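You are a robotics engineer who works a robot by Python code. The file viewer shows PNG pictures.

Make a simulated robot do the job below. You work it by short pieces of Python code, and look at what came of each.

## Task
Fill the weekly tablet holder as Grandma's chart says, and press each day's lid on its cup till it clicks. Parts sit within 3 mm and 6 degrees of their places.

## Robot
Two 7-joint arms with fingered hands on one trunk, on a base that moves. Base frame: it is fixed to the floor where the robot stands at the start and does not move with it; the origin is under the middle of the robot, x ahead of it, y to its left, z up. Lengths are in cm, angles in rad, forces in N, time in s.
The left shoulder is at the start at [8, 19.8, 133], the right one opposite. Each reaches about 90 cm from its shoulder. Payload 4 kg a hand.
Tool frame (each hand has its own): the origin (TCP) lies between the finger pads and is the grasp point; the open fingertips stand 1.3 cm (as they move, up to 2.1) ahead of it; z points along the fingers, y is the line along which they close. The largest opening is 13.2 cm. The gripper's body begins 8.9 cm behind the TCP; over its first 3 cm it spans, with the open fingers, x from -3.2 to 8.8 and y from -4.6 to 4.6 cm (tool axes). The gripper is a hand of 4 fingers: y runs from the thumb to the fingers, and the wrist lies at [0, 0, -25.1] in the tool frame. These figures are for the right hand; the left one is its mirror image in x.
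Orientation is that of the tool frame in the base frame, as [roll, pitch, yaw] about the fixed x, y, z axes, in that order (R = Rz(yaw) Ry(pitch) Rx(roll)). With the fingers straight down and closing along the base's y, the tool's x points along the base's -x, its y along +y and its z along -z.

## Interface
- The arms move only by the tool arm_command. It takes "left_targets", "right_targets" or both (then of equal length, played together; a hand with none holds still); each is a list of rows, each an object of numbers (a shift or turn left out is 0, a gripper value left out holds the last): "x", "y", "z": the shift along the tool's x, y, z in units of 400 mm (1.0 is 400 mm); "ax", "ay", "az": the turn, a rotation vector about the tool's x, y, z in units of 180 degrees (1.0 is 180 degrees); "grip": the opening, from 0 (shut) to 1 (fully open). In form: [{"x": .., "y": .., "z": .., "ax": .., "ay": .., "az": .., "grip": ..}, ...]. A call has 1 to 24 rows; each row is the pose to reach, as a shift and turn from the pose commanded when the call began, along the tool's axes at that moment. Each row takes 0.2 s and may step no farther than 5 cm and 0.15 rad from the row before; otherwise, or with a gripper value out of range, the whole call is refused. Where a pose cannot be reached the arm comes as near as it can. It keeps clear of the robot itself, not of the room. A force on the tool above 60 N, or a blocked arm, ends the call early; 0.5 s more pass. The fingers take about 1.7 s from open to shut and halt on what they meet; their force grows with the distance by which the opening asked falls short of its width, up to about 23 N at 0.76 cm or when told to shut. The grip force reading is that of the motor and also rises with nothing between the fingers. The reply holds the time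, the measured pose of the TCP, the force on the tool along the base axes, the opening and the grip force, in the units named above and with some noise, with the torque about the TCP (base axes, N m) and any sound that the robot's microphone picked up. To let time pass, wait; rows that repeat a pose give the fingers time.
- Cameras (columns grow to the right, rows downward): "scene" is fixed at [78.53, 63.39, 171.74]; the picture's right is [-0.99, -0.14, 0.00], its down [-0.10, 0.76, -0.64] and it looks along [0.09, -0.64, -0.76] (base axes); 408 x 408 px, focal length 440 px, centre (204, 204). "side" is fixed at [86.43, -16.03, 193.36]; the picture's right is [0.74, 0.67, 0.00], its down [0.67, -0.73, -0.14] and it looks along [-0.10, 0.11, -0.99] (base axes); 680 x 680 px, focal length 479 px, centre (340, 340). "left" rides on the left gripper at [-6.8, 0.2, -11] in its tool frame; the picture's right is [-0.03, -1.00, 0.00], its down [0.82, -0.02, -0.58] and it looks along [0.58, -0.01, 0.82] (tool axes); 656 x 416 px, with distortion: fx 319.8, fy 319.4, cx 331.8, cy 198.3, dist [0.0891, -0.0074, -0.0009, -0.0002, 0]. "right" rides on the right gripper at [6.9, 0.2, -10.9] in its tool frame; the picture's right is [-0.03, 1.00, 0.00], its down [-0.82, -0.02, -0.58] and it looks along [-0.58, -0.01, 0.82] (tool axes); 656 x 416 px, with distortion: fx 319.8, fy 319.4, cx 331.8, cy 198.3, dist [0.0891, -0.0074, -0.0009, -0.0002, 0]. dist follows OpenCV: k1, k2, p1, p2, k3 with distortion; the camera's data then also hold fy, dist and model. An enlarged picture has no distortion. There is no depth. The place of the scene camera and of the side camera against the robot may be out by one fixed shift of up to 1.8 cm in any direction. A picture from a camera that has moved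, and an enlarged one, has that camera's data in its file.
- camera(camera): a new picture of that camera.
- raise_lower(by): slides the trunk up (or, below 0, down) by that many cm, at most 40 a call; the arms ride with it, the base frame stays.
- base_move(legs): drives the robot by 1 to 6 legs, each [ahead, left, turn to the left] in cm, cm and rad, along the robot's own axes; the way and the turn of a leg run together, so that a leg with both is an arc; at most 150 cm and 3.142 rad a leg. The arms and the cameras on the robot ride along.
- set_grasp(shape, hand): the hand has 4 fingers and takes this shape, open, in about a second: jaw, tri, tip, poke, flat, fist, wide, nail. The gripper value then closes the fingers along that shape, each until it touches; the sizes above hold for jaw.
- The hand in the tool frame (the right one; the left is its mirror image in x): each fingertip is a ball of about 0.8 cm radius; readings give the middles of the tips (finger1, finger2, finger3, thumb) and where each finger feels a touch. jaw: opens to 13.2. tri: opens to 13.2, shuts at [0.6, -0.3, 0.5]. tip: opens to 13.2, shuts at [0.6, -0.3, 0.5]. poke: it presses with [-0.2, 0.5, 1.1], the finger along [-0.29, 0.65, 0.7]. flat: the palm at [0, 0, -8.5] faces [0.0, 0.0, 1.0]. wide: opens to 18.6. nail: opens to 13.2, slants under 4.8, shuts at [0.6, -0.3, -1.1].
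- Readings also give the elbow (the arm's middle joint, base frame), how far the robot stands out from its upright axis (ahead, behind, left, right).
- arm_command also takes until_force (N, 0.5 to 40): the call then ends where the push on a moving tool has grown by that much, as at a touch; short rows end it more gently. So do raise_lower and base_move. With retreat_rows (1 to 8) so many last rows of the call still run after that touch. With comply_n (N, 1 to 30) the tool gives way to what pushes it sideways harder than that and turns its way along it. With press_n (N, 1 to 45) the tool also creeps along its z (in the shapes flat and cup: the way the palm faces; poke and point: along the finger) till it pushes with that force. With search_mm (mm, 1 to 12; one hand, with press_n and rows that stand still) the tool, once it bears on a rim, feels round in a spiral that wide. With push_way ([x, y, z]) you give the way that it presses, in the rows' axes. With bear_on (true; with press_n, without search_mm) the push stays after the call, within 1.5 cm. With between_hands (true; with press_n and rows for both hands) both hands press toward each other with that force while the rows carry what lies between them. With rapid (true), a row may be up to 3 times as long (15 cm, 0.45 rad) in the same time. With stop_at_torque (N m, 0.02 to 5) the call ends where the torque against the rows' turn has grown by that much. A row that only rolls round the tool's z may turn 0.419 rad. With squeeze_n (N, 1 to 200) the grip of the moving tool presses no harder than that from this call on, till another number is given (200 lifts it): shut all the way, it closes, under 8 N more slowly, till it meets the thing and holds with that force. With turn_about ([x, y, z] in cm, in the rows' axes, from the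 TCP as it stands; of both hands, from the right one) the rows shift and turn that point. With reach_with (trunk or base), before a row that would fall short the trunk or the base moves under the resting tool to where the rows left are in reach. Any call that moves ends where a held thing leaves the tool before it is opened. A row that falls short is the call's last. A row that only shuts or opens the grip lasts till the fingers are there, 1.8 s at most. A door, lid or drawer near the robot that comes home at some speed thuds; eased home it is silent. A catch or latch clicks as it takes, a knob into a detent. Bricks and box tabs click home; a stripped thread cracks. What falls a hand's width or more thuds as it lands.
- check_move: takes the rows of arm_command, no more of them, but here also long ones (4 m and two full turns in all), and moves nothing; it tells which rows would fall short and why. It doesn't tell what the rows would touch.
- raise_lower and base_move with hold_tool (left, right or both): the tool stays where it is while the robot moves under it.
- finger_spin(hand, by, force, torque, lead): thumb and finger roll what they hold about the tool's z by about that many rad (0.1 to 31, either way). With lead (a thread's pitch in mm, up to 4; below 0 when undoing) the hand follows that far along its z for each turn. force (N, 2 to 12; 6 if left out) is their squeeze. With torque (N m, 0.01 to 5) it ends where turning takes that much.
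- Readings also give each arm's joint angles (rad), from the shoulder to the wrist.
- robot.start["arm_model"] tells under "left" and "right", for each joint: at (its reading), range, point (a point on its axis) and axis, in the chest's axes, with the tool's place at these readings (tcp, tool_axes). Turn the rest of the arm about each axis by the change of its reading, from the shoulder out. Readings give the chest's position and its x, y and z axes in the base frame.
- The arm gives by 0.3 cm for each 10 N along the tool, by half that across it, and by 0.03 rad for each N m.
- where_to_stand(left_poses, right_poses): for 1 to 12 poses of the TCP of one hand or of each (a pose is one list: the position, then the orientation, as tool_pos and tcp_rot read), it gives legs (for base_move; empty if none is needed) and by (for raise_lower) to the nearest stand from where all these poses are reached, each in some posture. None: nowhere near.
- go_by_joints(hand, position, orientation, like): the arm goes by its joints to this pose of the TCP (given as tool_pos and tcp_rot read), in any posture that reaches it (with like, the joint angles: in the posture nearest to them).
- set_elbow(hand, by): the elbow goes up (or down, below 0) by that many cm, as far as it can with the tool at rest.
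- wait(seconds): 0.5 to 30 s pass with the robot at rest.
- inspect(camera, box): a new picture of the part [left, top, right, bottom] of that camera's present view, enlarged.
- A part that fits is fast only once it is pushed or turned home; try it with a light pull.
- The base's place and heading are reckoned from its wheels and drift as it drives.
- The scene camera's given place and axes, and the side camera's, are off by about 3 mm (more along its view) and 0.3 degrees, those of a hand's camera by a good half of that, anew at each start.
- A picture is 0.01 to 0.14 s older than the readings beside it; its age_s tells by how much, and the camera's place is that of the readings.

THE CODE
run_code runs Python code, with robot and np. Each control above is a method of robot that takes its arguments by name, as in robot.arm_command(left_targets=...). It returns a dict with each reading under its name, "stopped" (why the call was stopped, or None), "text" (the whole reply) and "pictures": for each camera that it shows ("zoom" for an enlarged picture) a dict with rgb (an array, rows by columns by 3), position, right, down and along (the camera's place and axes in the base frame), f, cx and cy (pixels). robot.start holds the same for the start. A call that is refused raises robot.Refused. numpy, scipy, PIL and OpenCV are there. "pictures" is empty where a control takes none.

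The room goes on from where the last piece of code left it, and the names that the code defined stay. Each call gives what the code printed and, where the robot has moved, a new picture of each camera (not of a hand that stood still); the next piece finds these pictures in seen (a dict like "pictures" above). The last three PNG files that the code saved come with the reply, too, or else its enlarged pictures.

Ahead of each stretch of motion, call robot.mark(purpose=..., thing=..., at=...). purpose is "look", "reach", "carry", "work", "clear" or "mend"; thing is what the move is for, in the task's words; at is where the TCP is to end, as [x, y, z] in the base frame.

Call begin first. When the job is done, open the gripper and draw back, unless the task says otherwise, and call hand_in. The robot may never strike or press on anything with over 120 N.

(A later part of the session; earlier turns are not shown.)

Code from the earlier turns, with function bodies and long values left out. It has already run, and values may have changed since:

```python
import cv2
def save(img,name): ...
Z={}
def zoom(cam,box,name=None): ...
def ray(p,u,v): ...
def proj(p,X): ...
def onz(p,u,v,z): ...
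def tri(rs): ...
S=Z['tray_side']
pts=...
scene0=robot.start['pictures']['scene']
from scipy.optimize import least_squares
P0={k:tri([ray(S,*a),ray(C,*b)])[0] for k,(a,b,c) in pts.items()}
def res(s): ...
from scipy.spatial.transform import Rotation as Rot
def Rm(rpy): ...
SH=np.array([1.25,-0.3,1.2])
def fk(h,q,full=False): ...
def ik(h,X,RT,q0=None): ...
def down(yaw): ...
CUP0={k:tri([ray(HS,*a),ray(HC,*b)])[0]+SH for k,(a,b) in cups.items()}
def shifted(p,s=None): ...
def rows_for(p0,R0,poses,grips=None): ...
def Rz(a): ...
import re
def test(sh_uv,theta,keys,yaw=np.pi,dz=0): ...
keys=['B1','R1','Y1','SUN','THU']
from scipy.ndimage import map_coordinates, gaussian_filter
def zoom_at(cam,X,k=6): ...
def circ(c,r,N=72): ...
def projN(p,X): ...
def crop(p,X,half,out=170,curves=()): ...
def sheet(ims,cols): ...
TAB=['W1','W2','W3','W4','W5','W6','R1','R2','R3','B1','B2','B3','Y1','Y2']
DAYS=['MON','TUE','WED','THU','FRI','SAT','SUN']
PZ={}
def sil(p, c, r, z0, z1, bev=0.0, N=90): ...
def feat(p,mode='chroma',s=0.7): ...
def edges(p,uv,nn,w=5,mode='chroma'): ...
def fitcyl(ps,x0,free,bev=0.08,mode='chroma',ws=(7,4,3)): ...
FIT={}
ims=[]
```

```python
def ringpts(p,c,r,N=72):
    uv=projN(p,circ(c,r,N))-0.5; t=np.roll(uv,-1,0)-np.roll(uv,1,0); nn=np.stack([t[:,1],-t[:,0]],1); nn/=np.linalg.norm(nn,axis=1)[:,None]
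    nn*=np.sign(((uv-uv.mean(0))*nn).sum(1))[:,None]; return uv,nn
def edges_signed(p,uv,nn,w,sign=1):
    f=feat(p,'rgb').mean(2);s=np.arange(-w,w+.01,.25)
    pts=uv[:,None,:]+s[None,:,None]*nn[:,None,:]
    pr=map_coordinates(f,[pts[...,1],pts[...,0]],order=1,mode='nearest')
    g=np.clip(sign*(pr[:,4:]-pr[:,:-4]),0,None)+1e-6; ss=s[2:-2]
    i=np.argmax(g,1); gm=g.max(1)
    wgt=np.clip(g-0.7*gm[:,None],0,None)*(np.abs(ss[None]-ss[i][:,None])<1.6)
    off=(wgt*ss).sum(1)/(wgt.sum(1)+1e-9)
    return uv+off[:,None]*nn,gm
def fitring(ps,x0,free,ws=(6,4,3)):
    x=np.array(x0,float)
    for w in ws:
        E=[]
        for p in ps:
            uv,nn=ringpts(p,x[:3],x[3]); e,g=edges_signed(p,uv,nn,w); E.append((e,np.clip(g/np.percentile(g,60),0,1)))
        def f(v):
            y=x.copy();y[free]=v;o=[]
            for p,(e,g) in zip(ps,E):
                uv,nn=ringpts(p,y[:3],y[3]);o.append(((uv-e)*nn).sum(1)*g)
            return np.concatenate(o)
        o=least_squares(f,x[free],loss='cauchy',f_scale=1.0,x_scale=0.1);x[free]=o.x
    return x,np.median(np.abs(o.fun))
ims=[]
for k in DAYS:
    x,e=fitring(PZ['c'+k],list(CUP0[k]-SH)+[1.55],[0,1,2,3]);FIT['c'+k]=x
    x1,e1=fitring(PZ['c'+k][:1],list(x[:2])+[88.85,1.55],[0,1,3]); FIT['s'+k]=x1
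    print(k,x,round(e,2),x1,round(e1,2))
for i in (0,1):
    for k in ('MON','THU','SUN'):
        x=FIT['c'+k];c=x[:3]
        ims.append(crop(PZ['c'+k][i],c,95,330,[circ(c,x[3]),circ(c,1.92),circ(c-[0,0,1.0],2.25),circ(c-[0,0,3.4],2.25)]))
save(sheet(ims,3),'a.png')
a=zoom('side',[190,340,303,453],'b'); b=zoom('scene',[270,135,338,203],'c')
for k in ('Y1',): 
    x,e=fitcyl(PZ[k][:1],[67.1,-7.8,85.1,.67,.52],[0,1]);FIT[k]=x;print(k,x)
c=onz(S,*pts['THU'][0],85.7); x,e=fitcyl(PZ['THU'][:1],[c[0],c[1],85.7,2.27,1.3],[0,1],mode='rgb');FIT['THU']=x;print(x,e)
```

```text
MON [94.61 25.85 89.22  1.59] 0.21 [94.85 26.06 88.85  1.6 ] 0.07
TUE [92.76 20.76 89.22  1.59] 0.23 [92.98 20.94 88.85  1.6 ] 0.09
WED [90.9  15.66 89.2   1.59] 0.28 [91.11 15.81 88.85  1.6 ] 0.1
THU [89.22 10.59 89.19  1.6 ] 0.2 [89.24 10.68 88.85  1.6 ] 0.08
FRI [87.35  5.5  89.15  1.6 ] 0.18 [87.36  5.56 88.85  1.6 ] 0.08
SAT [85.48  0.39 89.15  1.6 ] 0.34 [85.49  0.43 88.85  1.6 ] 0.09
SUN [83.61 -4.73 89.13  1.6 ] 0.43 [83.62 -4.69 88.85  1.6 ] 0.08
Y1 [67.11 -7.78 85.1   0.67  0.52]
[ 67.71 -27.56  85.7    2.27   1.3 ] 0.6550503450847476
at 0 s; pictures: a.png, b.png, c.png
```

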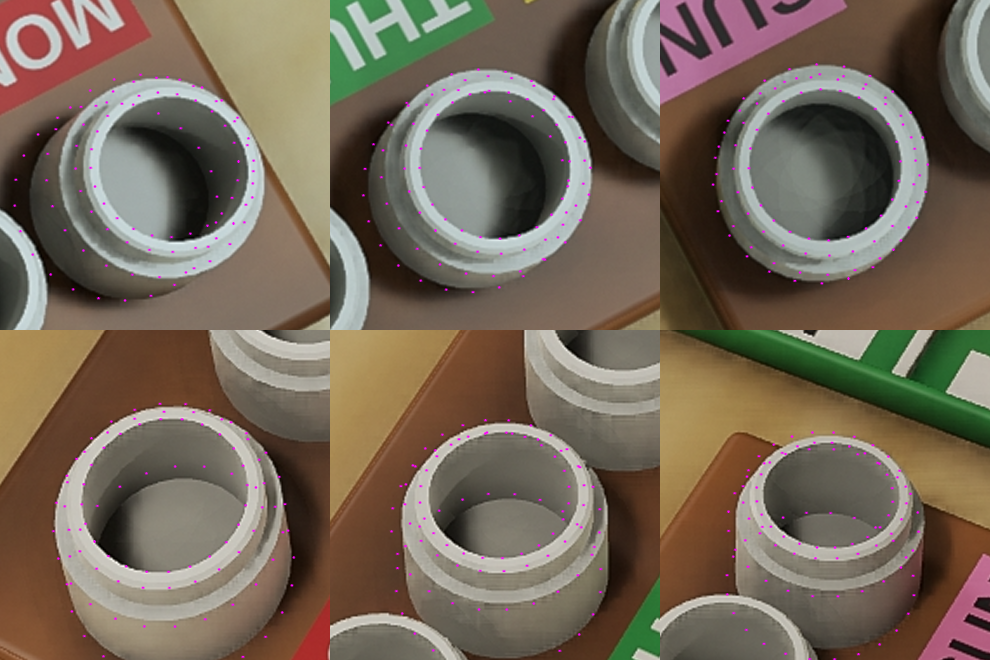

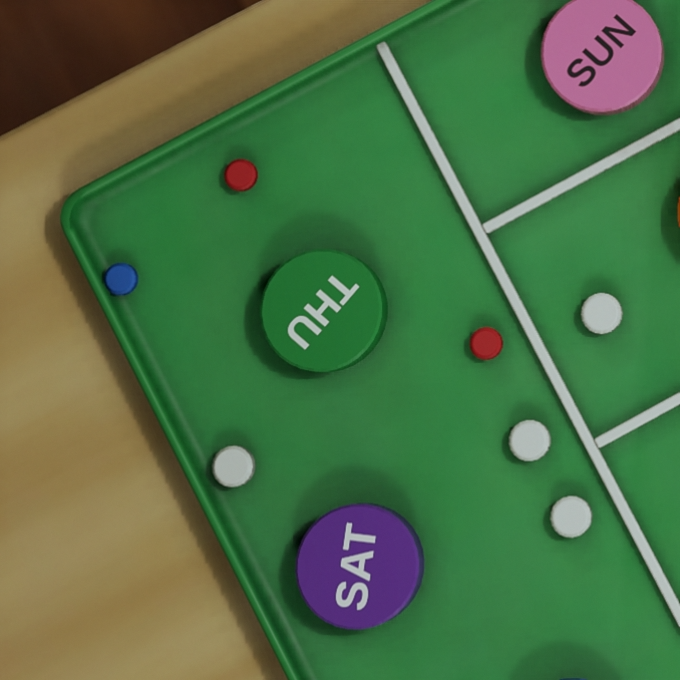

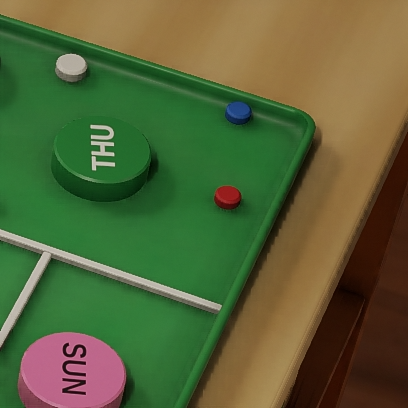

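```python
for k in DAYS:
    x1,e1=fitring(PZ['c'+k][:1],list(FIT['c'+k][:2])+[89.17,1.6],[0,1,3]); FIT['c'+k]=x1
print(np.diff([FIT['c'+k][:2] for k in DAYS],axis=0).T)
from scipy.spatial.transform import Slerp
ST={'r':robot.start}
def pose(h='right',r=None):
    r=r or ST['r']; return np.array(r[h+'_tool_pos'],float),Rm(r[h+'_tcp_rot'])
def upd(r): ST['r']=r; return r
def brief(r,h='right'):
    print('t',r['clock'],'pos',r[h+'_tool_pos'],'rot',r[h+'_tcp_rot'],'F',r[h+'_wrist_force'],'T',r[h+'_torque'],'w',r[h+'_grip_width'],'ff',r[h+'_finger_force'],'stop',r['stopped'])
    for line in r['text'].split('\n'):
        if not re.match(r'(clock|left_|right_(tool|tcp|wrist|torque|grip|finger_force|shape|fingertips|joint|elbow)|trunk travel|robot x|stands out|chest)',line): print('   >',line)
def path(p0,R0,wps,R1=None,step=4.0,rstep=0.13,rot_span=(0,1),smooth=2.0,nmin=2):
    # smooth path through the way points, eased at both ends; turn spread over rot_span of the time
    P=[np.array(p0,float)]+[np.array(w,float) for w in wps]
    dense=[P[0]]
    for a,b in zip(P[:-1],P[1:]):
        m=max(1,int(np.linalg.norm(b-a)/0.1)); dense+=list(a+(b-a)*np.arange(1,m+1)[:,None]/m)
    dense=np.array(dense)
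    if smooth and len(P)>2:
        from scipy.ndimage import uniform_filter1d
        w=int(smooth*10)*2+1; w=min(w,2*(len(dense)//2)-1); hw=w//2
        pad=np.vstack([2*dense[0]-dense[hw:0:-1],dense,2*dense[-1]-dense[-2:-hw-2:-1]])
        dense=uniform_filter1d(pad,w,axis=0)[hw:len(pad)-hw]
    s=np.r_[0,np.cumsum(np.linalg.norm(np.diff(dense,axis=0),axis=1))]
    R1=R0 if R1 is None else R1; rv=Rot.from_matrix(R0.T@R1).as_rotvec(); ang=np.linalg.norm(rv)
    def ease(t,a=0.25):
        t=np.clip(t,0,1);v=1/(1-a)
        return np.where(t<a,v*t*t/(2*a),np.where(t>1-a,1-v*(1-t)**2/(2*a),v*(t-a/2)))
    N=int(max(nmin,np.ceil(s[-1]/0.75/step),np.ceil(ang/0.85/rstep/(rot_span[1]-rot_span[0]))))
    t=np.arange(1,N+1)/N; e=ease(t)*s[-1]; er=ease((t-rot_span[0])/(rot_span[1]-rot_span[0]),0.15)
    return [(np.array([np.interp(x,s,dense[:,i]) for i in range(3)]),R0@Rot.from_rotvec(rv*y).as_matrix()) for x,y in zip(e,er)]
def run(poses,grips=None,h='right',check=True,ref=None,**kw):
    p0,R0=ref or pose(h)
    out=None
    for i in range(0,len(poses),24):
        ch=poses[i:i+24]; rows=rows_for(p0,R0,ch,None if grips is None else grips[i:i+24])
        if check:
            t=robot.check_move(**{h+'_targets':rows})['text'].split('\n')[0]
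            if 'every row is in reach' not in t: raise RuntimeError(t)
        out=upd(robot.arm_command(**{h+'_targets':rows},**kw))
        if out['stopped']: break
        p0,R0=ch[-1]
    return out
p0,R0_=pose('left')
LPK=np.array([30.,52,101])
ps=path(p0,R0_,[[46,30,100],LPK],down(np.pi+1.2),step=4.8,smooth=8)
print(len(ps),robot.check_move(left_targets=rows_for(p0,R0_,ps))['text'])
robot.mark(purpose='clear',thing='idle left hand out of the way of the tablet holder',at=[float(x) for x in LPK])
brief(run(ps,h='left'),'left')
robot.mark(purpose='reach',thing='tablets in the tray',at=[77.6,-19.3,98.7])
r=upd(robot.set_grasp(shape='nail',hand='right')); print(r['text'])
r=upd(robot.base_move(legs=[[38.8,17.3,-0.162]])); print(r['text'])
```

```text
[[-1.87 -1.87 -1.87 -1.87 -1.87 -1.87]
 [-5.11 -5.11 -5.11 -5.11 -5.11 -5.11]]
15 every row is in reach
left fingertips at the last pose, as now bent (base frame): [[23.6, 56.4, 100.6], [22.3, 53.1, 100.6], [36.1, 47.7, 100.6], [37.4, 51.1, 100.6]]
t 4.1 pos [29.9, 52.04, 101.08] rot [3.14, -0.001, -1.946] F [0.0, 0.4, 0.2] T [-0.02, 0.01, -0.01] w 13.17 ff 0.0 stop None
   > left joints allow a turn about the tool's z of: [0.349, -5.585]
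clock: 5.0
left_tool_pos: [29.9, 52.04, 101.07]
left_tcp_rot: [3.14, -0.002, -1.946]
left_wrist_force: [-0.7, 0.0, 1.5]
left_torque: [0.0, 0.02, -0.01]
left_grip_width: 13.17
left_finger_force: 0.0
left_shape: jaw
left_fingertips: [[-1.85, 7.51, 0.48], [1.85, 7.46, 0.51], [1.8, -7.38, 0.45], [-1.75, -7.32, 0.43]]
left_joint angles: [0.977, -0.417, 1.627, 0.845, 1.859, 2.845, -2.632]
left_elbow: [13.91, 28.19, 115.49]
right_tool_pos: [42.16, -26.81, 98.69]
right_tcp_rot: [-3.141, -0.001, -3.141]
right_wrist_force: [0.6, -0.9, 0.0]
right_torque: [-0.01, 0.0, -0.04]
right_grip_width: 13.19
right_finger_force: 0.0
right_shape: nail
right_fingertips: [[1.79, 7.34, 0.48], [-1.78, 7.47, 0.48], [-1.8, -7.39, 0.46], [1.85, -7.4, 0.56]]
right_joint angles: [0.202, -0.613, 1.573, 1.1, 1.85, 2.857, 0.077]
right_elbow: [14.05, -21.05, 112.86]
trunk travel left (down, up): [-73.9, 10.1]
robot x, y, heading: [0.29, -0.06, -0.002]
stands out: [47.1, 27.5, 61.3, 35.0]
chest position: [0.23, 0.1, 133.21]
chest axes: [[1.0, 0.0, -0.0012], [0.0, 1.0, -0.0006], [0.0012, 0.0006, 1.0]]
clock: 7.6
left_tool_pos: [77.71, 60.62, 101.09]
left_tcp_rot: [3.135, -0.002, -2.104]
left_wrist_force: [0.1, -0.3, 0.1]
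left_torque: [0.0, 0.04, 0.0]
left_grip_width: 13.17
left_finger_force: 0.2
left_shape: jaw
left_fingertips: [[-1.85, 7.51, 0.48], [1.85, 7.46, 0.51], [1.8, -7.38, 0.45], [-1.75, -7.32, 0.43]]
left_joint angles: [0.981, -0.426, 1.635, 0.846, 1.859, 2.845, -2.635]
left_elbow: [57.68, 39.56, 114.83]
right_tool_pos: [77.48, -19.14, 98.61]
right_tcp_rot: [-3.14, -0.002, 2.983]
right_wrist_force: [-0.7, -0.4, 0.2]
right_torque: [0.04, 0.07, -0.02]
right_grip_width: 13.19
right_finger_force: 0.1
right_shape: nail
right_fingertips: [[1.79, 7.34, 0.48], [-1.78, 7.47, 0.48], [-1.8, -7.39, 0.46], [1.85, -7.4, 0.56]]
right_joint angles: [0.204, -0.623, 1.578, 1.107, 1.85, 2.859, 0.073]
right_elbow: [50.46, -8.97, 112.65]
trunk travel left (down, up): [-74.1, 9.9]
robot x, y, heading: [39.78, 13.67, -0.155]
stands out: [47.3, 27.5, 61.4, 34.9]
chest position: [40.5, 13.95, 133.12]
chest axes: [[0.9873, -0.1586, -0.0046], [0.1586, 0.9873, -0.002], [0.0049, 0.0012, 1.0]]
at 8 s; pictures: scene, right, left, side
```

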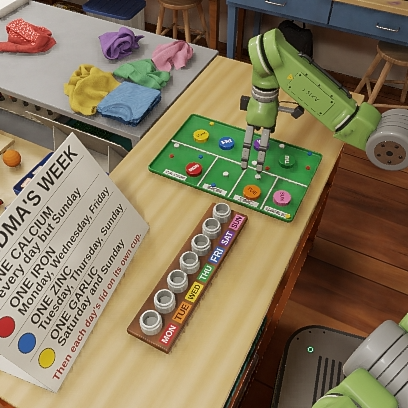

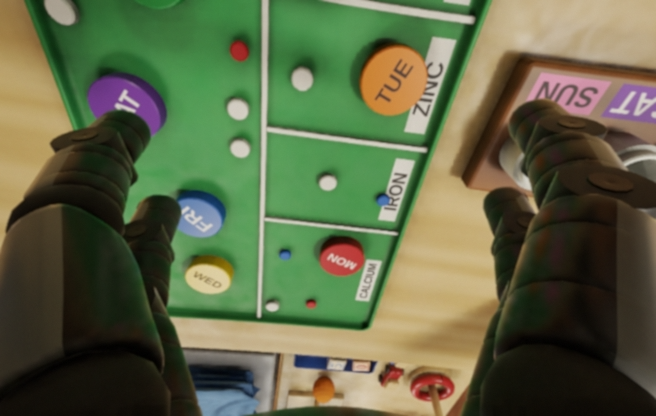

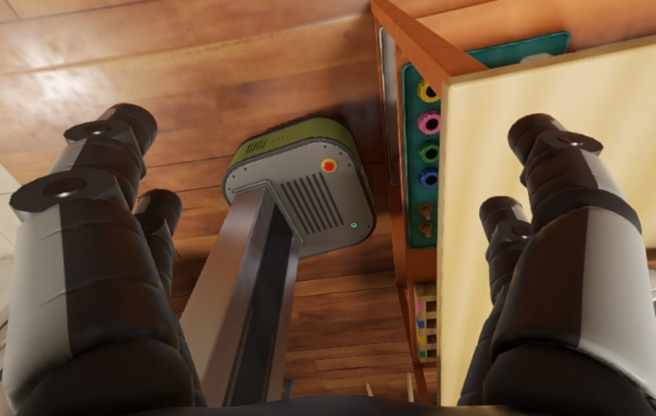

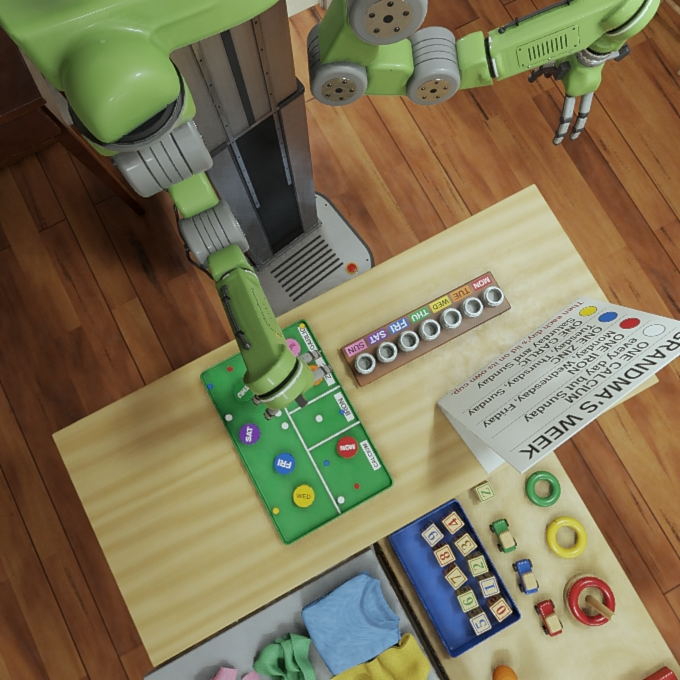

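```python
MAP={k:FIT[k].copy() for k in TAB+DAYS}
# level the map: tray floor as a plane fitted to the tablets, fixed sizes
SZ={'W':(.77,.57),'R':(.6,.46),'B':(.6,.46),'Y':(.67,.52)}
for k in TAB+DAYS:
    r_,h_=SZ[k[0]] if k in TAB else (2.275,1.3)
    x,e=fitcyl(PZ[k][:1],[FIT[k][0],FIT[k][1],84.5+h_,r_,h_],[0,1],mode='rgb' if k=='THU' else 'chroma',ws=(4,3)); MAP[k]=x
for k in DAYS: MAP['c'+k]=np.r_[FIT['c'+k][:4],0]
OBS=[]
CAL=dict(v=np.r_[1.25,-0.3,1.2,0,0,0,np.zeros(6),0.0])
PIV=np.array([83,-10,85.])
def m2b(X,v=None):
    v=CAL['v'] if v is None else v
    d=np.array(X[:3])-PIV; d=d*np.array([1+v[12],1+v[12],1])
    return PIV+v[:3]+Rot.from_rotvec(v[3:6]).apply(d)
def cor(p,v=None):
    v=CAL['v'] if v is None else v
    A=np.stack([p['right'],p['down'],p['along']],1); q=dict(p)
    q['position']=p['position']+A@v[6:9]; B=A@Rot.from_rotvec(v[9:12]).as_matrix()
    q['right'],q['down'],q['along']=B.T; return q
def hzoom(X,k=3.5,base=None):
    base=base or robot.camera(camera='right')['pictures']['right']
    u,v=projN(cor(base),[X])[0]; w=int(656/k/2);h=int(416/k/2)
    if not(8<u<648 and 8<v<408): return None
    u=int(np.clip(round(u),w,656-w));v=int(np.clip(round(v),h,416-h))
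    return zoom('right',[u-w,v-h,u+w,v+h])
def measure(k,p,X0=None,ws=(14,8,5,4)):
    q=cor(p); X=m2b(MAP[k]) if X0 is None else X0
    if k[0]=='c': x,e=fitring([q],[*X,1.6],[0,1],ws=ws); cz=X[2]
    else: x,e=fitcyl([q],[*X,MAP[k][3],MAP[k][4]],[0,1],mode='rgb' if k=='THU' else 'chroma',ws=ws)
    return x,e,q
def look(keys,add=True,ws=(14,8,5,4),name='a.png',k_=3.0):
    base=robot.camera(camera='right')['pictures']['right'];ims=[];out={}
    for k in keys:
        X=m2b(MAP[k]);p=hzoom(X,k_,base)
        if p is None: print(k,'not in view');continue
        x,e,q=measure(k,p,ws=ws);out[k]=x[:3]
        uv=projN(q,[x[:3]])[0]
        pp={a:b for a,b in p.items() if a!='rgb' and a[0]!='_'}
        if add: OBS.append((k,MAP[k][:3].copy(),pp,uv,ST['r']['clock']))
        d=np.linalg.norm(X-q['position']);half=max(x[3]*1.7,1.3)*q['f']/d
        ims.append(crop(q,x[:3],half,160,[circ(x[:3],x[3]) if k[0]=='c' else sil(q,x[:2],x[3],x[2]-x[4],x[2],.08)[2]]))
        print(k,x[:3],'off',x[:2]-X[:2],'res',round(e,2),'dist',round(d,1))
    if ims: save(sheet(ims,min(6,len(ims))),name)
    return out
base=seen['right'];print({k:v for k,v in base.items() if k!='rgb'})
for k,uv in dict(W4=(302,78),W5=(328,182),W2=(238,108),R2=(239,49),R3=(311,303),W1=(62,9)).items(): print(k,onz(base,*uv,85.95)[:2]-MAP[k][:2])
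```

```text
{'position': array([ 70.77, -17.9 , 109.73]), 'right': array([ 0.18,  0.98, -0.  ]), 'down': array([ 0.81, -0.15,  0.57]), 'along': array([ 0.56, -0.11, -0.82]), 'f': 319.8, 'cx': 331.8, 'cy': 198.3, 'fy': 319.4, 'dist': array([ 0.09, -0.01, -0.  , -0.  ,  0.  ]), 'model': 'radial', 'age_s': 0.045}
W4 [ 1.09 -0.49]
W5 [ 1.18 -0.44]
W2 [ 1.09 -0.48]
R2 [ 1.01 -0.47]
R3 [ 1.02 -0.37]
W1 [ 1.12 -0.55]
at 8 s; pictures: none, as the robot has not moved
```

```python
CAL['v'][:3]=[1.1,-0.47,1.0]
o=look(['W1','W2','W3','W4','W5','W6','R2','R3','B2','B3','TUE','MON','WED'])
def calib(show=True):
    sig=np.r_[3,3,3,.004,.004,.008,.15,.15,.15,.003,.003,.003,.004]
    v0=np.r_[1.1,-.47,1.0,np.zeros(10)]
    ts=sorted(set(o[4] for o in OBS)); 
    def f(w):
        v=w[:13];rr=[(v-v0)/sig,w[13:]/np.tile([.03]*3+[.001]*3,len(ts))]
        for k,M,p,uv,t in OBS:
            vv=v.copy(); vv[6:12]+=w[13+6*ts.index(t):19+6*ts.index(t)]
            q=cor(p,vv);X=m2b(M,v);d=np.linalg.norm(X-q['position'])
            rr.append((projN(q,[X])[0]-uv)/q['f']*d/0.04)
        return np.concatenate(rr)
    o=least_squares(f,np.r_[CAL['v'],np.zeros(6*len(ts))],loss='soft_l1',f_scale=1.5,x_scale=np.r_[sig,np.tile([.03]*3+[.001]*3,len(ts))]);CAL['v']=o.x[:13]
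    cov=np.linalg.inv(o.jac.T@o.jac)
    if show:
        with np.printoptions(precision=4): print('v',o.x[:13]);print('sd',np.sqrt(np.diag(cov))[:13])
        rr=o.fun[13+6*len(ts):].reshape(-1,2)*0.04
        print('rms',np.sqrt((rr**2).mean()),[(OBS[i][0],OBS[i][4],np.round(rr[i],2).tolist()) for i in np.argsort(-np.abs(rr).max(1))[:5]])
calib()
zoom('right',[0,60,260,320],'b')
```

```text
W1 [ 70.33 -34.69  86.07] off [ 0.07 -0.22] res 0.43 dist 28.9
W2 [ 77.84 -26.43  86.07] off [ 0.11 -0.07] res 0.51 dist 26.1
W3 [ 80.94 -27.41  86.07] off [ 0.14 -0.06] res 0.56 dist 27.4
W4 [ 76.58 -21.16  86.07] off [ 0.09 -0.04] res 0.39 dist 24.6
W5 [ 85.47 -21.02  86.07] off [0.19 0.  ] res 0.38 dist 27.9
W6 [101.16 -30.73  86.07] off [ 0.42 -0.06] res 0.33 dist 40.3
R2 [ 74.12 -24.94  85.96] off [ 0.07 -0.08] res 0.4 dist 25.0
R3 [101.79 -26.2   85.96] off [0.37 0.01] res 0.4 dist 39.7
B2 [ 93.44 -27.1   85.96] off [ 0.28 -0.03] res 0.35 dist 33.9
B3 [ 88.31 -16.45  85.96] off [0.17 0.05] res 0.4 dist 29.5
TUE [ 77.79 -14.89  86.8 ] off [0.06 0.02] res 0.55 dist 24.1
MON [ 94.36 -21.3   86.8 ] off [0.16 0.05] res 0.17 dist 33.0
WED [ 94.33 -35.45  86.8 ] off [0.15 0.  ] res 0.64 dist 37.2
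v [ 1.0885 -0.4483  1.2226  0.0002  0.0002  0.0036 -0.     -0.0003  0.0005 -0.0001 -0.0003  0.0004  0.0006]
sd [0.1761 0.1743 0.1925 0.0032 0.0027 0.0031 0.1498 0.1498 0.1498 0.0025 0.0028 0.0028 0.004 ]
rms 0.03370566380076715 [('WED', 7.6, [-0.04, 0.13]), ('MON', 7.6, [0.0, 0.07]), ('W6', 7.6, [0.01, -0.06]), ('W1', 7.6, [0.03, -0.0]), ('W5', 7.6, [-0.01, -0.02])]
at 8 s; pictures: a.png, b.png
```

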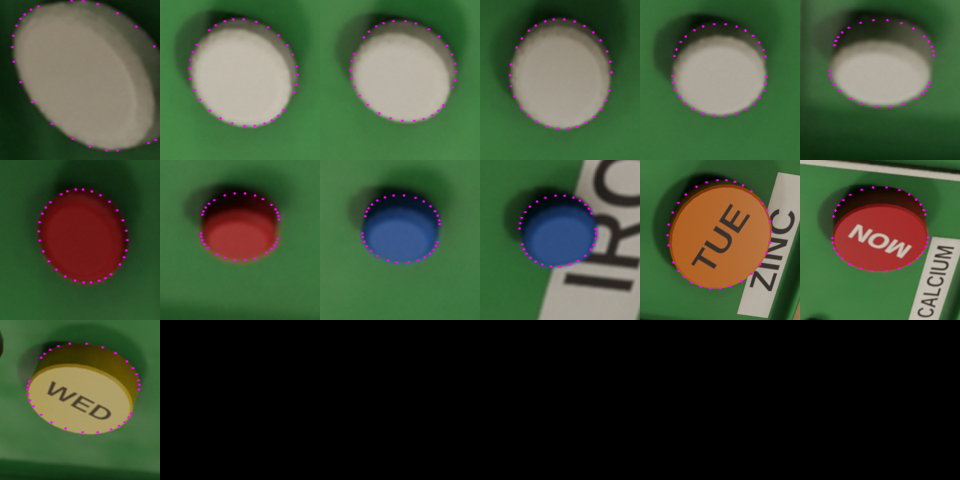

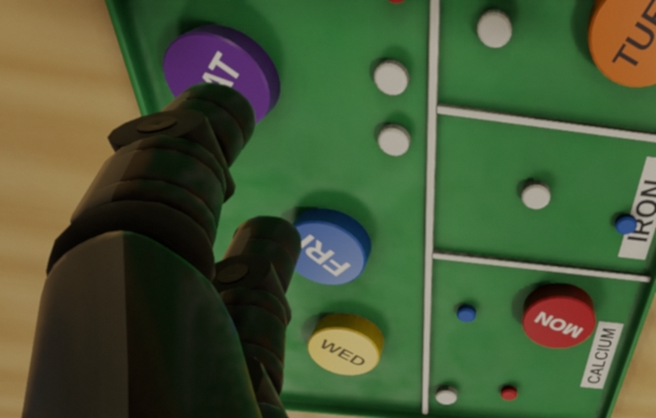

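```python
def B(k): return m2b(MAP[k])
d=B('cMON')-B('cSUN'); l=np.r_[d[:2]/np.linalg.norm(d[:2]),0]; n=np.array([l[1],-l[0],0]); A0=np.arctan2(n[1],n[0]); print('row',np.degrees(A0),np.linalg.norm(d)/6)
def uv_(X): return np.array([np.dot(X[:3],n),np.dot(X[:3],l)])
DIV=[[(207,95),(456,573)],[(257,182),(399,104)],[(310,286),(455,207)],[(364,390),(511,311)]]
RIM=[[(62,163),(340,16)],[(357,20),(606,480)],[(602,495),(310,660)],[(293,657),(56,181)]]
DIVb=[[m2b(onz(S,*a,84.8)) for a in s] for s in DIV]; RIMb=[[m2b(onz(S,*a,85.4)) for a in s] for s in RIM]
for s in DIVb+RIMb: print(uv_(s[0]),uv_(s[1]))
for k in MAP: print(k,B(k),uv_(B(k)))
YAW0=A0-np.pi/2   # camera on the right, pinch across the row
FLOOR=m2b([80,-25,84.5])[2]
p0,R0_=pose(); R1=down(YAW0)
tg=np.r_[B('W4')[:2],FLOOR+4.5]-R1@np.array([0.6,-0.3,0])
ps=path(p0,R0_,[tg],R1)
g=np.linspace(1,2.55/13.2,len(ps)+1)[1:]
robot.mark(purpose='reach',thing='calcium tablet',at=[float(x) for x in tg])
r=run(ps,g);print(len(ps),tg);print(r['text'])
```

```text
row -19.858939281007288 5.443357957659884
[66.35  3.34] [107.58   4.03]
[74.33  3.79] [73.99 16.46]
[83.44  3.86] [83.22 16.64]
[92.39  4.  ] [92.31 16.78]
[66.05 -8.98] [65.66 15.51]
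[66.57 16.56] [106.73  17.25]
[107.55  16.46] [107.96  -8.37]
[107.19  -9.39] [67.1  -9.99]
W1 [ 70.33 -34.51  86.29] [77.87 -8.57]
W2 [ 77.78 -26.37  86.29] [82.11  1.62]
W3 [ 80.84 -27.35  86.29] [85.33  1.74]
W4 [ 76.51 -21.14  86.29] [79.14  6.11]
W5 [ 85.31 -21.01  86.29] [87.37  9.22]
W6 [100.81 -30.6   86.29] [105.21   5.46]
R1 [ 62.91 -26.6   86.18] [68.2  -3.65]
R2 [ 74.09 -24.88  86.18] [78.14  1.77]
R3 [101.48 -26.14  86.18] [104.32   9.89]
B1 [ 62.34 -32.44  86.18] [69.65 -9.33]
B2 [ 93.21 -27.02  86.18] [96.85  6.25]
B3 [ 88.15 -16.47  86.18] [88.5  14.46]
Y1 [68.17 -8.28 86.25] [66.93 15.37]
Y2 [ 91.94 -41.92  86.24] [100.71  -8.19]
MON [ 94.23 -21.29  87.02] [95.86 11.99]
TUE [ 77.74 -14.92  87.02] [78.18 12.37]
WED [ 94.26 -35.41  87.02] [100.68  -1.28]
THU [ 68.85 -28.06  87.02] [74.29 -3.  ]
FRI [ 86.45 -33.25  87.02] [92.61 -1.91]
SAT [ 76.37 -33.88  87.02] [83.33 -5.93]
SUN [ 69.84 -14.01  87.03] [70.44 10.55]
cMON [95.79 25.55 90.4 ] [81.41 56.57]
cTUE [93.94 20.43 90.4 ] [81.41 51.13]
cWED [92.09 15.31 90.4 ] [81.41 45.68]
cTHU [90.24 10.19 90.39] [81.42 40.24]
cFRI [88.4   5.07 90.39] [81.42 34.8 ]
cSAT [86.55 -0.05 90.39] [81.42 29.35]
cSUN [84.69 -5.17 90.39] [81.41 23.91]
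13 [ 76.43 -20.47  90.22]
clock: 10.6
left_tool_pos: [77.56, 60.44, 101.09]
left_tcp_rot: [3.141, -0.002, -2.103]
left_wrist_force: [0.1, -0.2, -0.4]
left_torque: [0.03, 0.01, 0.01]
left_grip_width: 13.17
left_finger_force: 0.2
left_shape: jaw
left_fingertips: [[-1.85, 7.51, 0.48], [1.85, 7.46, 0.51], [1.8, -7.38, 0.45], [-1.75, -7.32, 0.43]]
left_joint angles: [0.976, -0.415, 1.627, 0.845, 1.859, 2.845, -2.632]
left_elbow: [57.76, 39.73, 115.5]
right_tool_pos: [76.12, -20.56, 90.28]
right_tcp_rot: [3.139, 0.003, -1.921]
right_wrist_force: [0.0, 0.9, -0.7]
right_torque: [-0.01, 0.02, 0.02]
right_grip_width: 3.06
right_finger_force: 2.3
right_shape: nail
right_fingertips: [[1.79, 2.19, -1.09], [-1.82, 2.2, -1.03], [-1.79, -2.19, -1.19], [1.81, -2.18, -1.14]]
right_joint angles: [0.253, -0.656, 1.428, 1.084, 2.262, 2.363, -0.942]
right_elbow: [48.24, -8.65, 110.28]
right joints allow a turn about the tool's z of: [4.363, -0.524]
trunk travel left (down, up): [-74.1, 9.9]
robot x, y, heading: [39.91, 13.73, -0.156]
stands out: [49.0, 27.5, 61.3, 37.7]
chest position: [39.88, 13.95, 133.22]
chest axes: [[0.9874, -0.1583, -0.0011], [0.1583, 0.9874, -0.0006], [0.0012, 0.0004, 1.0]]
at 11 s; pictures: scene, right, side
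```

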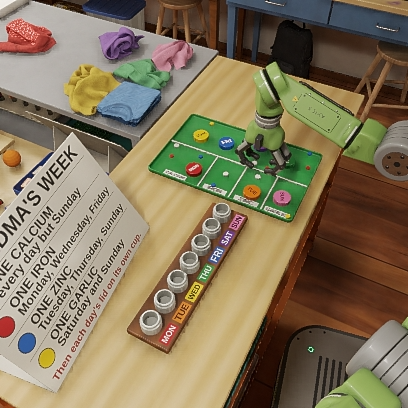

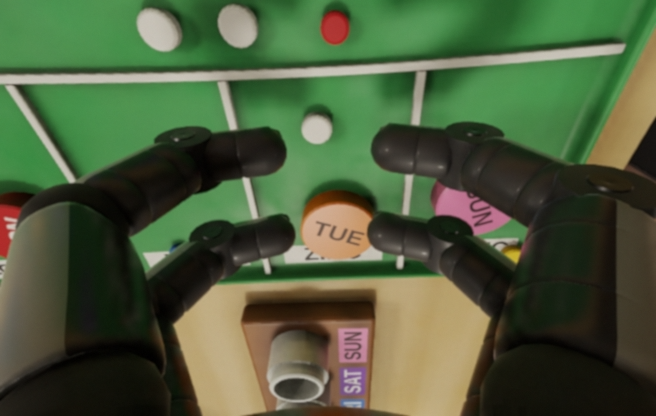

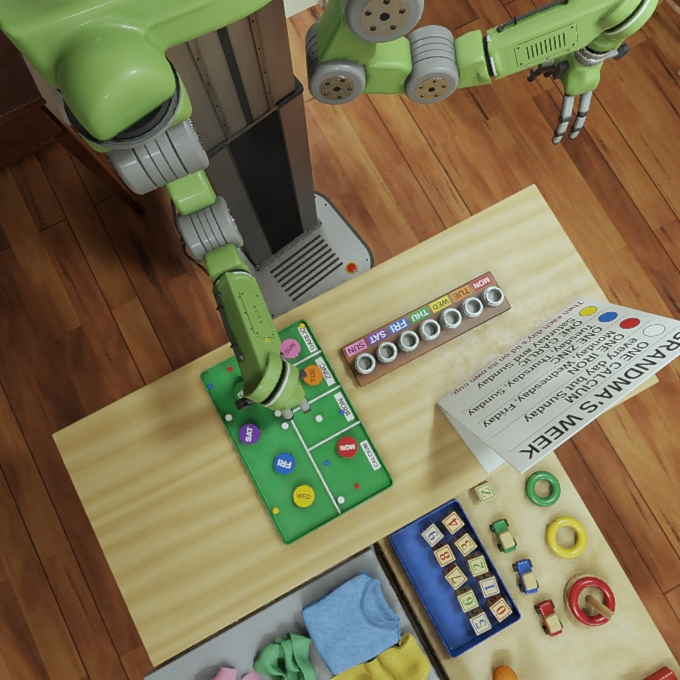

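```python
r=robot.camera(camera='right');print(r.keys(),r['text'])
base=r['pictures']['right']
p0,R0_=pose()
A=np.stack([base['right'],base['down'],base['along']],1)
with np.printoptions(precision=4): print(R0_.T@(base['position']-p0),R0_.T@A)
o=look(['W2','W3','W4','R2'],name='a.png')
zoom('right',[200,100,460,265],'b')
X=p0+R0_@np.array([0,0,-2.5]); u,v=proj(scene0,X-CAL['v'][:3]); zoom('scene',[int(u)-34,int(v)-34,int(u)+34,int(v)+34],'c')
save(cv2.resize(Z['c']['rgb'],None,fx=2,fy=2,interpolation=cv2.INTER_CUBIC),'c.png')
```

```text
dict_keys(['stopped', 'text', 'taken', 'pictures']) taken
[  6.6764   0.2395 -11.0795] [[-0.0261 -0.8164 -0.5769]
 [ 0.9996 -0.0213 -0.0152]
 [ 0.0003 -0.5771  0.8167]]
W2 [ 77.97 -26.23  86.29] off [0.19 0.14] res 0.2 dist 15.6
W3 [ 81.06 -27.22  86.29] off [0.21 0.13] res 0.31 dist 16.7
W4 [ 76.69 -20.97  86.29] off [0.18 0.17] res 0.29 dist 16.3
R2 [ 74.25 -24.73  86.18] off [0.16 0.15] res 0.27 dist 15.3
at 11 s; pictures: a.png, b.png, c.png
```

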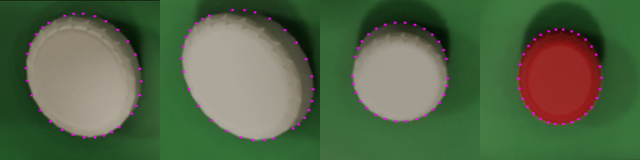

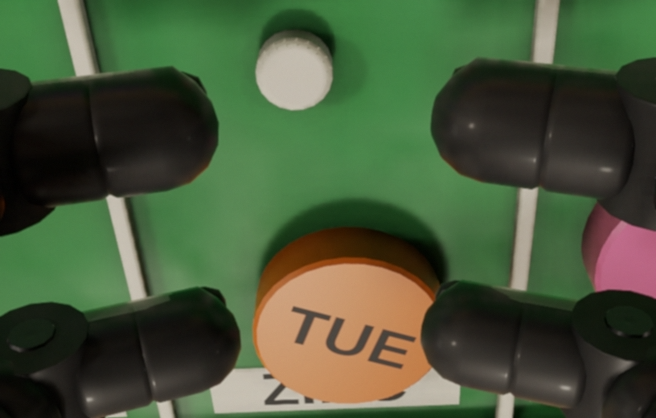

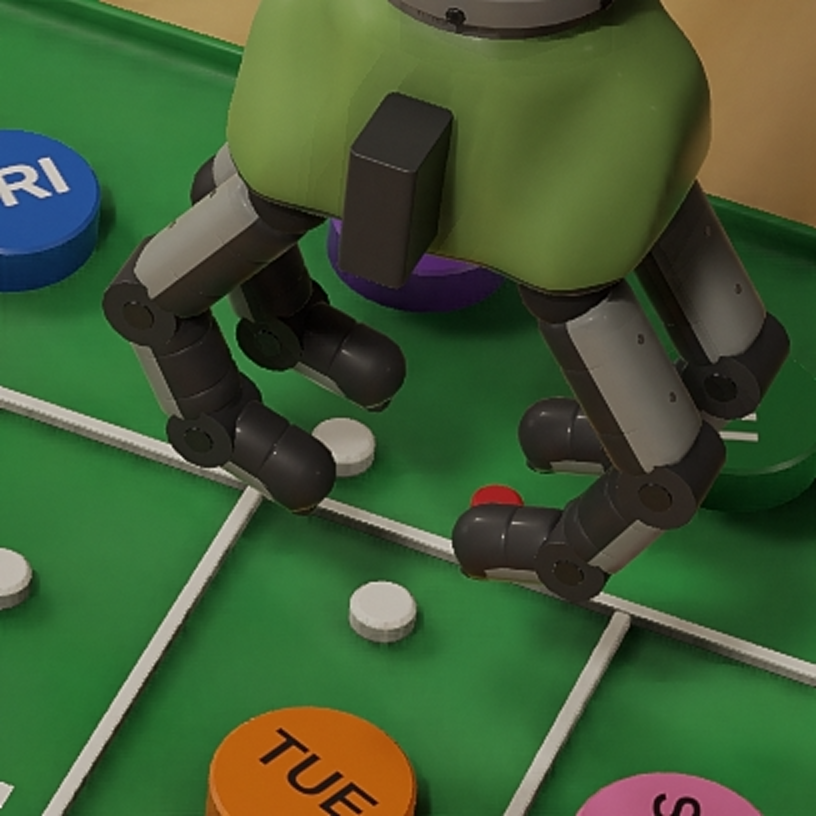

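```python
calib()
# check tips against the picture
def tips_b(r=None):
    r=r or ST['r'];p,R=pose('right',r);return np.array([p+R@np.array(t) for t in r['right_fingertips']])
def sphere_pts(q,c,r,N=60):
    d=c-q['position'];d/=np.linalg.norm(d);a=np.cross(d,[0,0,1.]);a/=np.linalg.norm(a);b=np.cross(d,a);t=np.linspace(0,2*np.pi,N,endpoint=False)
    return c+r*(np.outer(np.cos(t),a)+np.outer(np.sin(t),b))
q=cor(Z['b']);im=q['rgb'].copy()
for c in tips_b():
    for a in projN(q,sphere_pts(q,c,0.8))-0.5: cv2.circle(im,(int(round(a[0])),int(round(a[1]))),1,(255,0,255),-1)
save(cv2.resize((255*(im/255.)**0.7).astype(np.uint8),None,fx=1.5,fy=1.5),'a.png')
POS={k:B(k) for k in MAP}; LEFT=set(TAB+DAYS)
def segd(P,a,b):
    a=a[:2];b=b[:2];t=np.clip((P[:,:2]-a)@(b-a)/((b-a)@(b-a)),0,1);return np.linalg.norm(P[:,:2]-a-t[:,None]*(b-a),axis=1)
DIVb=[[m2b(onz(S,*a,84.8)) for a in s] for s in DIV]; RIMb=[[m2b(onz(S,*a,85.4)) for a in s] for s in RIM]
RIMb+= [[RIMb[i][1],RIMb[(i+1)%4][0]] for i in range(4)]
def clear_pts(P,skip,left,rad=0.8):
    best=(9,None);h=P[:,2]
    def upd_(dxy,top,name):
        nonlocal best
        d=np.where(dxy>0,np.hypot(dxy,np.clip(h-top,0,None)),np.maximum(dxy,h-top))-rad
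        if d.min()<best[0]: best=(d.min(),name)
    for k in left:
        if k!=skip: upd_(np.linalg.norm(P[:,:2]-POS[k][:2],axis=1)-MAP[k][3],MAP[k][4],k)
    for s in DIVb: upd_(segd(P,*s)-0.2,0.32,'div')
    for s in RIMb: upd_(segd(P,*s)-0.22,0.95,'rim')
    return best
def Rtool(yaw,side,tilt=0.05): return down(yaw)@Rot.from_rotvec([0,-side*tilt,0]).as_matrix()
def nail_clear(k,yaw,side,left,tilt=0.05,X=None):
    R=Rtool(yaw,side,tilt);w=MAP[k][3]+0.5+0.8;P=[]
    for sx in (side,-side):
        for sy in (1,-1):
            for y in np.linspace(w,0.8 if sx!=side else w-0.5,4):
                for e in (0,0.6,1.2,2.0): P.append([(sx-side)*1.8,sy*(y+e),-e*0.9])
    X=POS[k] if X is None else X
    P=np.array(P)@R.T+np.r_[X[:2],0.85];return clear_pts(P,k,left)
print(Rtool(YAW0,1)@np.array([-3.6,0,0]))
for k in TAB:
    s=k+': '
    for dy in (-90,-60,-45,-30,-15,0,15,30,45,60,90):
        s+=f' |{dy}:'+','.join('%.1f'%min(nail_clear(k,YAW0+np.radians(dy),sd,LEFT)[0],2) for sd in (1,-1))
    print(s)
```

```text
v [ 1.0907 -0.2939  1.29    0.0006 -0.0001  0.0039  0.1435 -0.0182 -0.0125 -0.0007  0.0003  0.0005 -0.001 ]
sd [0.0654 0.0671 0.184  0.0032 0.0026 0.0031 0.0688 0.102  0.1283 0.0024 0.0026 0.0028 0.0038]
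rms 0.030378517024400017 [('WED', 7.6, [-0.04, 0.13]), ('MON', 7.6, [0.01, 0.07]), ('W6', 7.6, [0.01, -0.06]), ('R3', 7.6, [0.0, -0.02]), ('W5', 7.6, [-0.01, -0.02])]
[1.22 3.38 0.18]
W1:  |-90:-1.1,-0.7 |-60:-0.9,-0.9 |-45:-0.9,-0.9 |-30:-1.1,-0.8 |-15:-0.5,-0.3 |0:-0.6,0.2 |15:-0.4,-0.3 |30:-0.8,-0.8 |45:-0.9,-0.9 |60:-0.9,-0.9 |90:-0.7,-1.1
W2:  |-90:-0.3,-0.3 |-60:-0.3,-0.3 |-45:-0.2,-0.2 |-30:-0.1,0.1 |-15:-0.1,-0.1 |0:-0.3,-0.3 |15:-0.2,-0.2 |30:-0.1,0.1 |45:-0.2,-0.2 |60:-0.3,-0.3 |90:-0.3,-0.3
W3:  |-90:-0.3,-0.3 |-60:-0.3,-0.3 |-45:-0.2,-0.2 |-30:-0.1,0.0 |-15:-0.1,-0.1 |0:-0.3,-0.3 |15:-0.2,-0.2 |30:-0.1,0.1 |45:-0.2,-0.2 |60:-0.3,-0.3 |90:-0.3,-0.3
W4:  |-90:-0.2,-0.2 |-60:-0.1,-0.1 |-45:-0.5,-0.2 |-30:-0.8,-0.2 |-15:-0.8,-0.1 |0:-0.4,-0.2 |15:-0.4,-0.2 |30:-0.8,-0.1 |45:-0.8,-0.1 |60:-0.5,-0.1 |90:-0.2,-0.2
W5:  |-90:0.6,-0.1 |-60:0.1,-0.1 |-45:0.0,-0.1 |-30:0.3,-0.1 |-15:0.6,0.3 |0:0.4,0.8 |15:0.0,0.7 |30:-0.0,0.6 |45:-0.1,0.3 |60:-0.1,0.1 |90:-0.1,0.6
W6:  |-90:-0.3,-0.3 |-60:-0.7,-0.3 |-45:-0.5,-0.3 |-30:-0.7,-0.4 |-15:-0.7,-0.5 |0:-0.6,-0.6 |15:-0.5,-0.7 |30:-0.4,-0.7 |45:-0.3,-0.5 |60:-0.3,-0.7 |90:-0.3,-0.3
R1:  |-90:-0.6,0.3 |-60:-1.0,-0.7 |-45:-0.8,-0.7 |-30:-0.5,-0.7 |-15:-0.6,-0.7 |0:-0.7,-0.7 |15:-0.7,-0.6 |30:-0.7,-0.4 |45:-0.7,-0.5 |60:-0.7,-0.9 |90:0.3,-0.6
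R2:  |-90:-0.3,-0.5 |-60:-0.3,-0.9 |-45:-0.3,-0.6 |-30:-0.3,-0.6 |-15:-0.3,-1.0 |0:-0.3,-0.8 |15:-0.3,-0.5 |30:-0.2,0.0 |45:-0.2,-0.3 |60:-0.3,-0.3 |90:-0.5,-0.3
R3:  |-90:-0.7,0.8 |-60:-0.7,0.9 |-45:-0.7,0.5 |-30:-0.7,-0.2 |-15:-0.5,-0.3 |0:-0.0,-0.3 |15:0.0,-0.4 |30:0.2,-0.7 |45:0.5,-0.7 |60:1.0,-0.7 |90:0.8,-0.7
B1:  |-90:-0.7,-0.7 |-60:-0.4,-0.4 |-45:-0.6,-0.6 |-30:-0.9,-0.9 |-15:-0.9,-0.9 |0:-0.4,-0.4 |15:-0.9,-0.9 |30:-0.9,-0.9 |45:-0.7,-0.7 |60:-0.7,-0.7 |90:-0.7,-0.7
B2:  |-90:-0.2,-0.2 |-60:-0.1,-0.1 |-45:-0.5,-0.0 |-30:-1.1,-0.1 |-15:-1.1,-0.0 |0:-0.9,0.4 |15:-0.9,0.0 |30:-1.1,-0.1 |45:-1.1,-0.1 |60:-0.5,-0.1 |90:-0.2,-0.2
B3:  |-90:-0.4,-0.5 |-60:-0.7,-0.4 |-45:-0.5,-0.2 |-30:-0.7,0.1 |-15:-0.5,0.4 |0:0.1,0.2 |15:-0.5,-0.1 |30:-0.7,-0.1 |45:-0.6,-0.1 |60:-0.7,-0.3 |90:-0.5,-0.4
Y1:  |-90:-0.7,-0.7 |-60:-0.7,-0.7 |-45:-0.7,-0.7 |-30:-0.6,-0.7 |-15:-0.8,-0.8 |0:-0.8,-1.1 |15:-0.9,-1.1 |30:-0.9,-0.9 |45:-0.9,-0.9 |60:-0.9,-1.1 |90:-0.7,-0.7
Y2:  |-90:-0.8,-0.8 |-60:-0.9,-0.9 |-45:-0.9,-0.9 |-30:-0.7,-0.7 |-15:-0.3,-0.3 |0:0.2,0.2 |15:-0.2,-0.2 |30:-0.7,-0.7 |45:-0.9,-0.9 |60:-0.9,-0.9 |90:-0.8,-0.8
at 11 s; pictures: a.png
```

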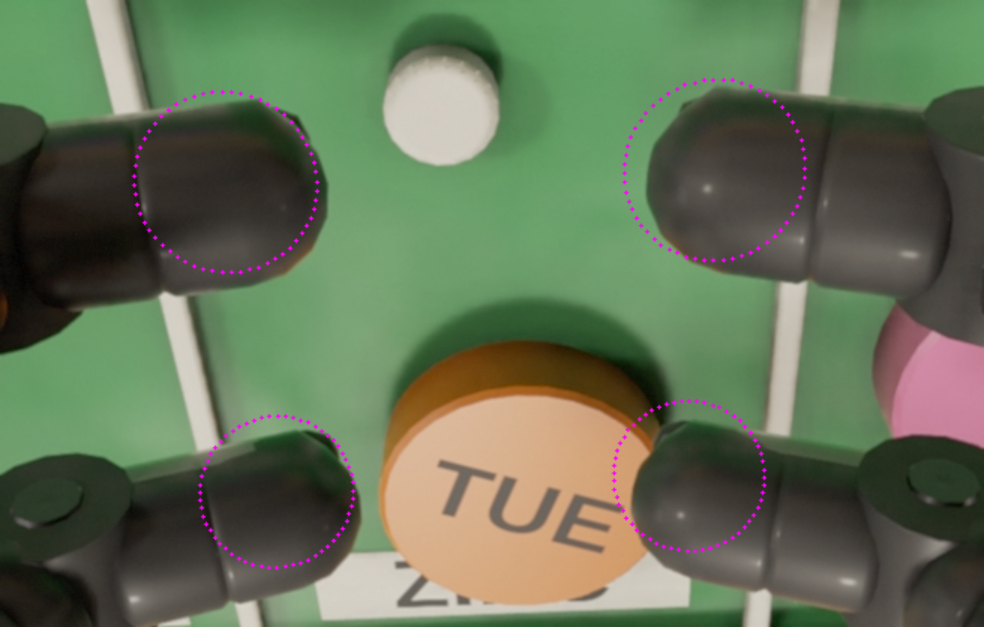

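```python
def fit_tips(p,which=(0,1,2,3),tips=None):
    q=cor(p);out={}
    p0,R=pose()
    tb=tips_b() if tips is None else tips
    for i in which:
        c=tb[i].copy();d=c-q['position'];d/=np.linalg.norm(d)
        e1=q['right']-d*(d@q['right']);e1/=np.linalg.norm(e1);e2=np.cross(d,e1)
        sgn=-np.sign(ST['r']['right_fingertips'][i][1])
        t=np.radians(np.r_[np.arange(-25,100,4)]);x=np.array([0,0,0.79])
        def model(x):
            P=c+x[0]*e1+x[1]*e2+x[2]*(np.outer(sgn*np.cos(t),e1)+np.outer(np.sin(t),e2));uv=projN(q,P)-0.5;cc=projN(q,[c+x[0]*e1+x[1]*e2])[0]-0.5
            nn=uv-cc;return uv,nn/np.linalg.norm(nn,axis=1)[:,None]
        for w in (16,8,5):
            uv,nn=model(x);e,g=edges_signed(q,uv,nn,w)
            o=least_squares(lambda y:np.r_[((model(y)[0]-e)*nn).sum(1),(y[2]-0.79)*400],x,loss='cauchy',f_scale=1.5,x_scale=0.05);x=o.x
        out[i]=(projN(q,[c+x[0]*e1+x[1]*e2])[0],x,np.median(np.abs(o.fun)))
    return out
ft=fit_tips(Z['b']);print(ft)
TOBS=[]
pp={a:b for a,b in Z['b'].items() if a!='rgb' and a[0]!='_'}
print(pp['position'],base['position'])
# tip observations in the camera's own nominal frame
CAMT=np.array([6.85,0.22,-10.95])
for c in ('start',):
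    p_,R_=pose('right',robot.start);print(R_.T@(robot.start['pictures']['right']['position']-p_))
p_,R_=pose();print(R_.T@(seen['right']['position']-p_))
for i in range(4):
    pic=robot.camera(camera='right')['pictures']['right'];print(R_.T@(pic['position']-p_),pic['age_s'])
```

```text
{0: (array([490.22, 122.59]), array([0.19, 0.11, 0.79]), np.float64(0.44180035064097345)), 1: (array([470.62, 336.66]), array([0.18, 0.31, 0.79]), np.float64(0.3346811916974318)), 2: (array([190.64, 343.37]), array([0.09, 0.25, 0.79]), np.float64(0.374541626101195)), 3: (array([159.62, 131.65]), array([0.11, 0.13, 0.79]), np.float64(0.40758206408058684))}
[ 73.62 -26.79 101.34] [ 73.62 -26.79 101.34]
[  6.82   0.22 -11.  ]
[  6.68   0.24 -11.08]
[  6.68   0.24 -11.08] 0.024
[  6.68   0.24 -11.08] 0.024
[  6.68   0.24 -11.08] 0.024
[  6.68   0.24 -11.08] 0.024
at 11 s; pictures: none, as the robot has not moved
```

```python
TOBS=[(tips_b()[i],pp,ft[i][0]) for i in range(4)]
def calib(show=True):
    sig=np.r_[3,3,3,.004,.004,.008,.15,.15,.15,.003,.003,.003,.004]
    v0=np.r_[1.1,-.47,1.0,np.zeros(10)]
    ts=sorted(set(o[4] for o in OBS)); sg=np.concatenate([[.15]*3+[.003]*3 if t<8 else [.04]*3+[.001]*3 for t in ts])
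    def f(w):
        v=w[:13];rr=[(v-v0)/sig,w[13:]/sg]
        for k,M,p,uv,t in OBS:
            vv=v.copy(); vv[6:12]+=w[13+6*ts.index(t):19+6*ts.index(t)]
            q=cor(p,vv);X=m2b(M,v);d=np.linalg.norm(X-q['position'])
            rr.append((projN(q,[X])[0]-uv)/q['f']*d/0.04)
        for X,p,uv in TOBS:
            q=cor(p,v);d=np.linalg.norm(X-q['position']);rr.append((projN(q,[X])[0]-uv)/q['f']*d/np.array([0.08,0.5]))
        return np.concatenate(rr)
    o=least_squares(f,np.r_[CAL['v'],np.zeros(6*len(ts))],loss='soft_l1',f_scale=1.5,x_scale=np.r_[sig,sg]);CAL['v']=o.x[:13]
    cov=np.linalg.inv(o.jac.T@o.jac)
    if show:
        with np.printoptions(precision=4): print('v',o.x[:13]);print('sd',np.sqrt(np.diag(cov))[:13])
        rr=o.fun[13+6*len(ts):][:2*len(OBS)].reshape(-1,2)*0.04
        print('rms',round(np.sqrt((rr**2).mean()),3),[(OBS[i][0],OBS[i][4],np.round(rr[i],2).tolist()) for i in np.argsort(-np.abs(rr).max(1))[:4]])
    for k in MAP: POS[k]=B(k)
calib()
FLOOR=m2b([80,-25,84.5])[2];print(FLOOR)
def tipoff(side): return np.array([1.8*side,0,-1.1])
def tcp_for(Xtip,R,side): return np.array(Xtip)-R@tipoff(side)
def L(x): return [round(float(a),2) for a in x]
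k='W5';side=-1;R1=Rtool(YAW0,side,0.05)
p0,R0_=pose()
tg=tcp_for(np.r_[POS[k][:2],FLOOR+0.8+1.8],R1,side)
ps=path(p0,R0_,[tg],R1,step=3)
robot.mark(purpose='reach',thing='calcium tablet',at=L(tg))
r=run(ps);brief(r);print(tg,Rot.from_matrix(R1).as_euler('xyz'),r['right_fingertips']);print(tips_b())
o=look(['W5','W4','B3'],name='a.png');calib()
print(pose()[1].T@(Z['b']['position']*0+OBS[-1][2]['position']-pose()[0]))
```

```text
v [ 1.2105 -0.3395  1.2267  0.0004 -0.0004  0.0037  0.0115 -0.0693  0.0711  0.      0.0001  0.0005 -0.0001]
sd [0.0926 0.114  0.1728 0.0033 0.0029 0.0036 0.0499 0.1153 0.1206 0.0026 0.0027 0.0028 0.0039]
rms 0.03 [('WED', 7.6, [-0.04, 0.13]), ('MON', 7.6, [0.01, 0.07]), ('W6', 7.6, [0.01, -0.06]), ('R3', 7.6, [0.0, -0.02])]
85.71925761399403
t 12.1 pos [84.85, -22.43, 87.36] rot [-3.141, -0.051, -1.914] F [1.1, -0.2, -0.5] T [0.02, 0.01, 0.04] w 2.48 ff 0.1 stop None
   > right joints allow a turn about the tool's z of: [4.014, -2.443]
[ 84.8  -22.63  87.31] [-3.14 -0.05 -1.92] [[1.79, 2.11, -1.09], [-1.82, 2.04, -1.12], [-1.8, -2.1, -1.13], [1.8, -2.14, -1.11]]
[[ 82.28 -23.35  88.54]
 [ 83.56 -19.98  88.38]
 [ 87.45 -21.39  88.4 ]
 [ 86.28 -24.79  88.56]]
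W5 [ 85.38 -20.92  86.29] off [-0.05 -0.03] res 0.24 dist 14.6
W4 [ 76.6  -21.04  86.29] off [-0.04 -0.02] res 0.43 dist 15.4
B3 [ 88.24 -16.35  86.19] off [-0.03  0.01] res 0.79 dist 18.1
v [ 1.1877 -0.3621  1.2506  0.0007 -0.0004  0.0035  0.0102 -0.0624  0.0694  0.0003  0.      0.001  -0.0009]
sd [0.0729 0.1057 0.1516 0.0032 0.0028 0.0033 0.0489 0.113  0.12   0.0025 0.0026 0.0027 0.0035]
rms 0.028 [('WED', 7.6, [-0.04, 0.13]), ('MON', 7.6, [0.01, 0.07]), ('W6', 7.6, [0.01, -0.05]), ('W5', 7.6, [-0.01, -0.02])]
[  6.84   0.17 -10.96]
at 12 s; pictures: scene, right, side, a.png
```

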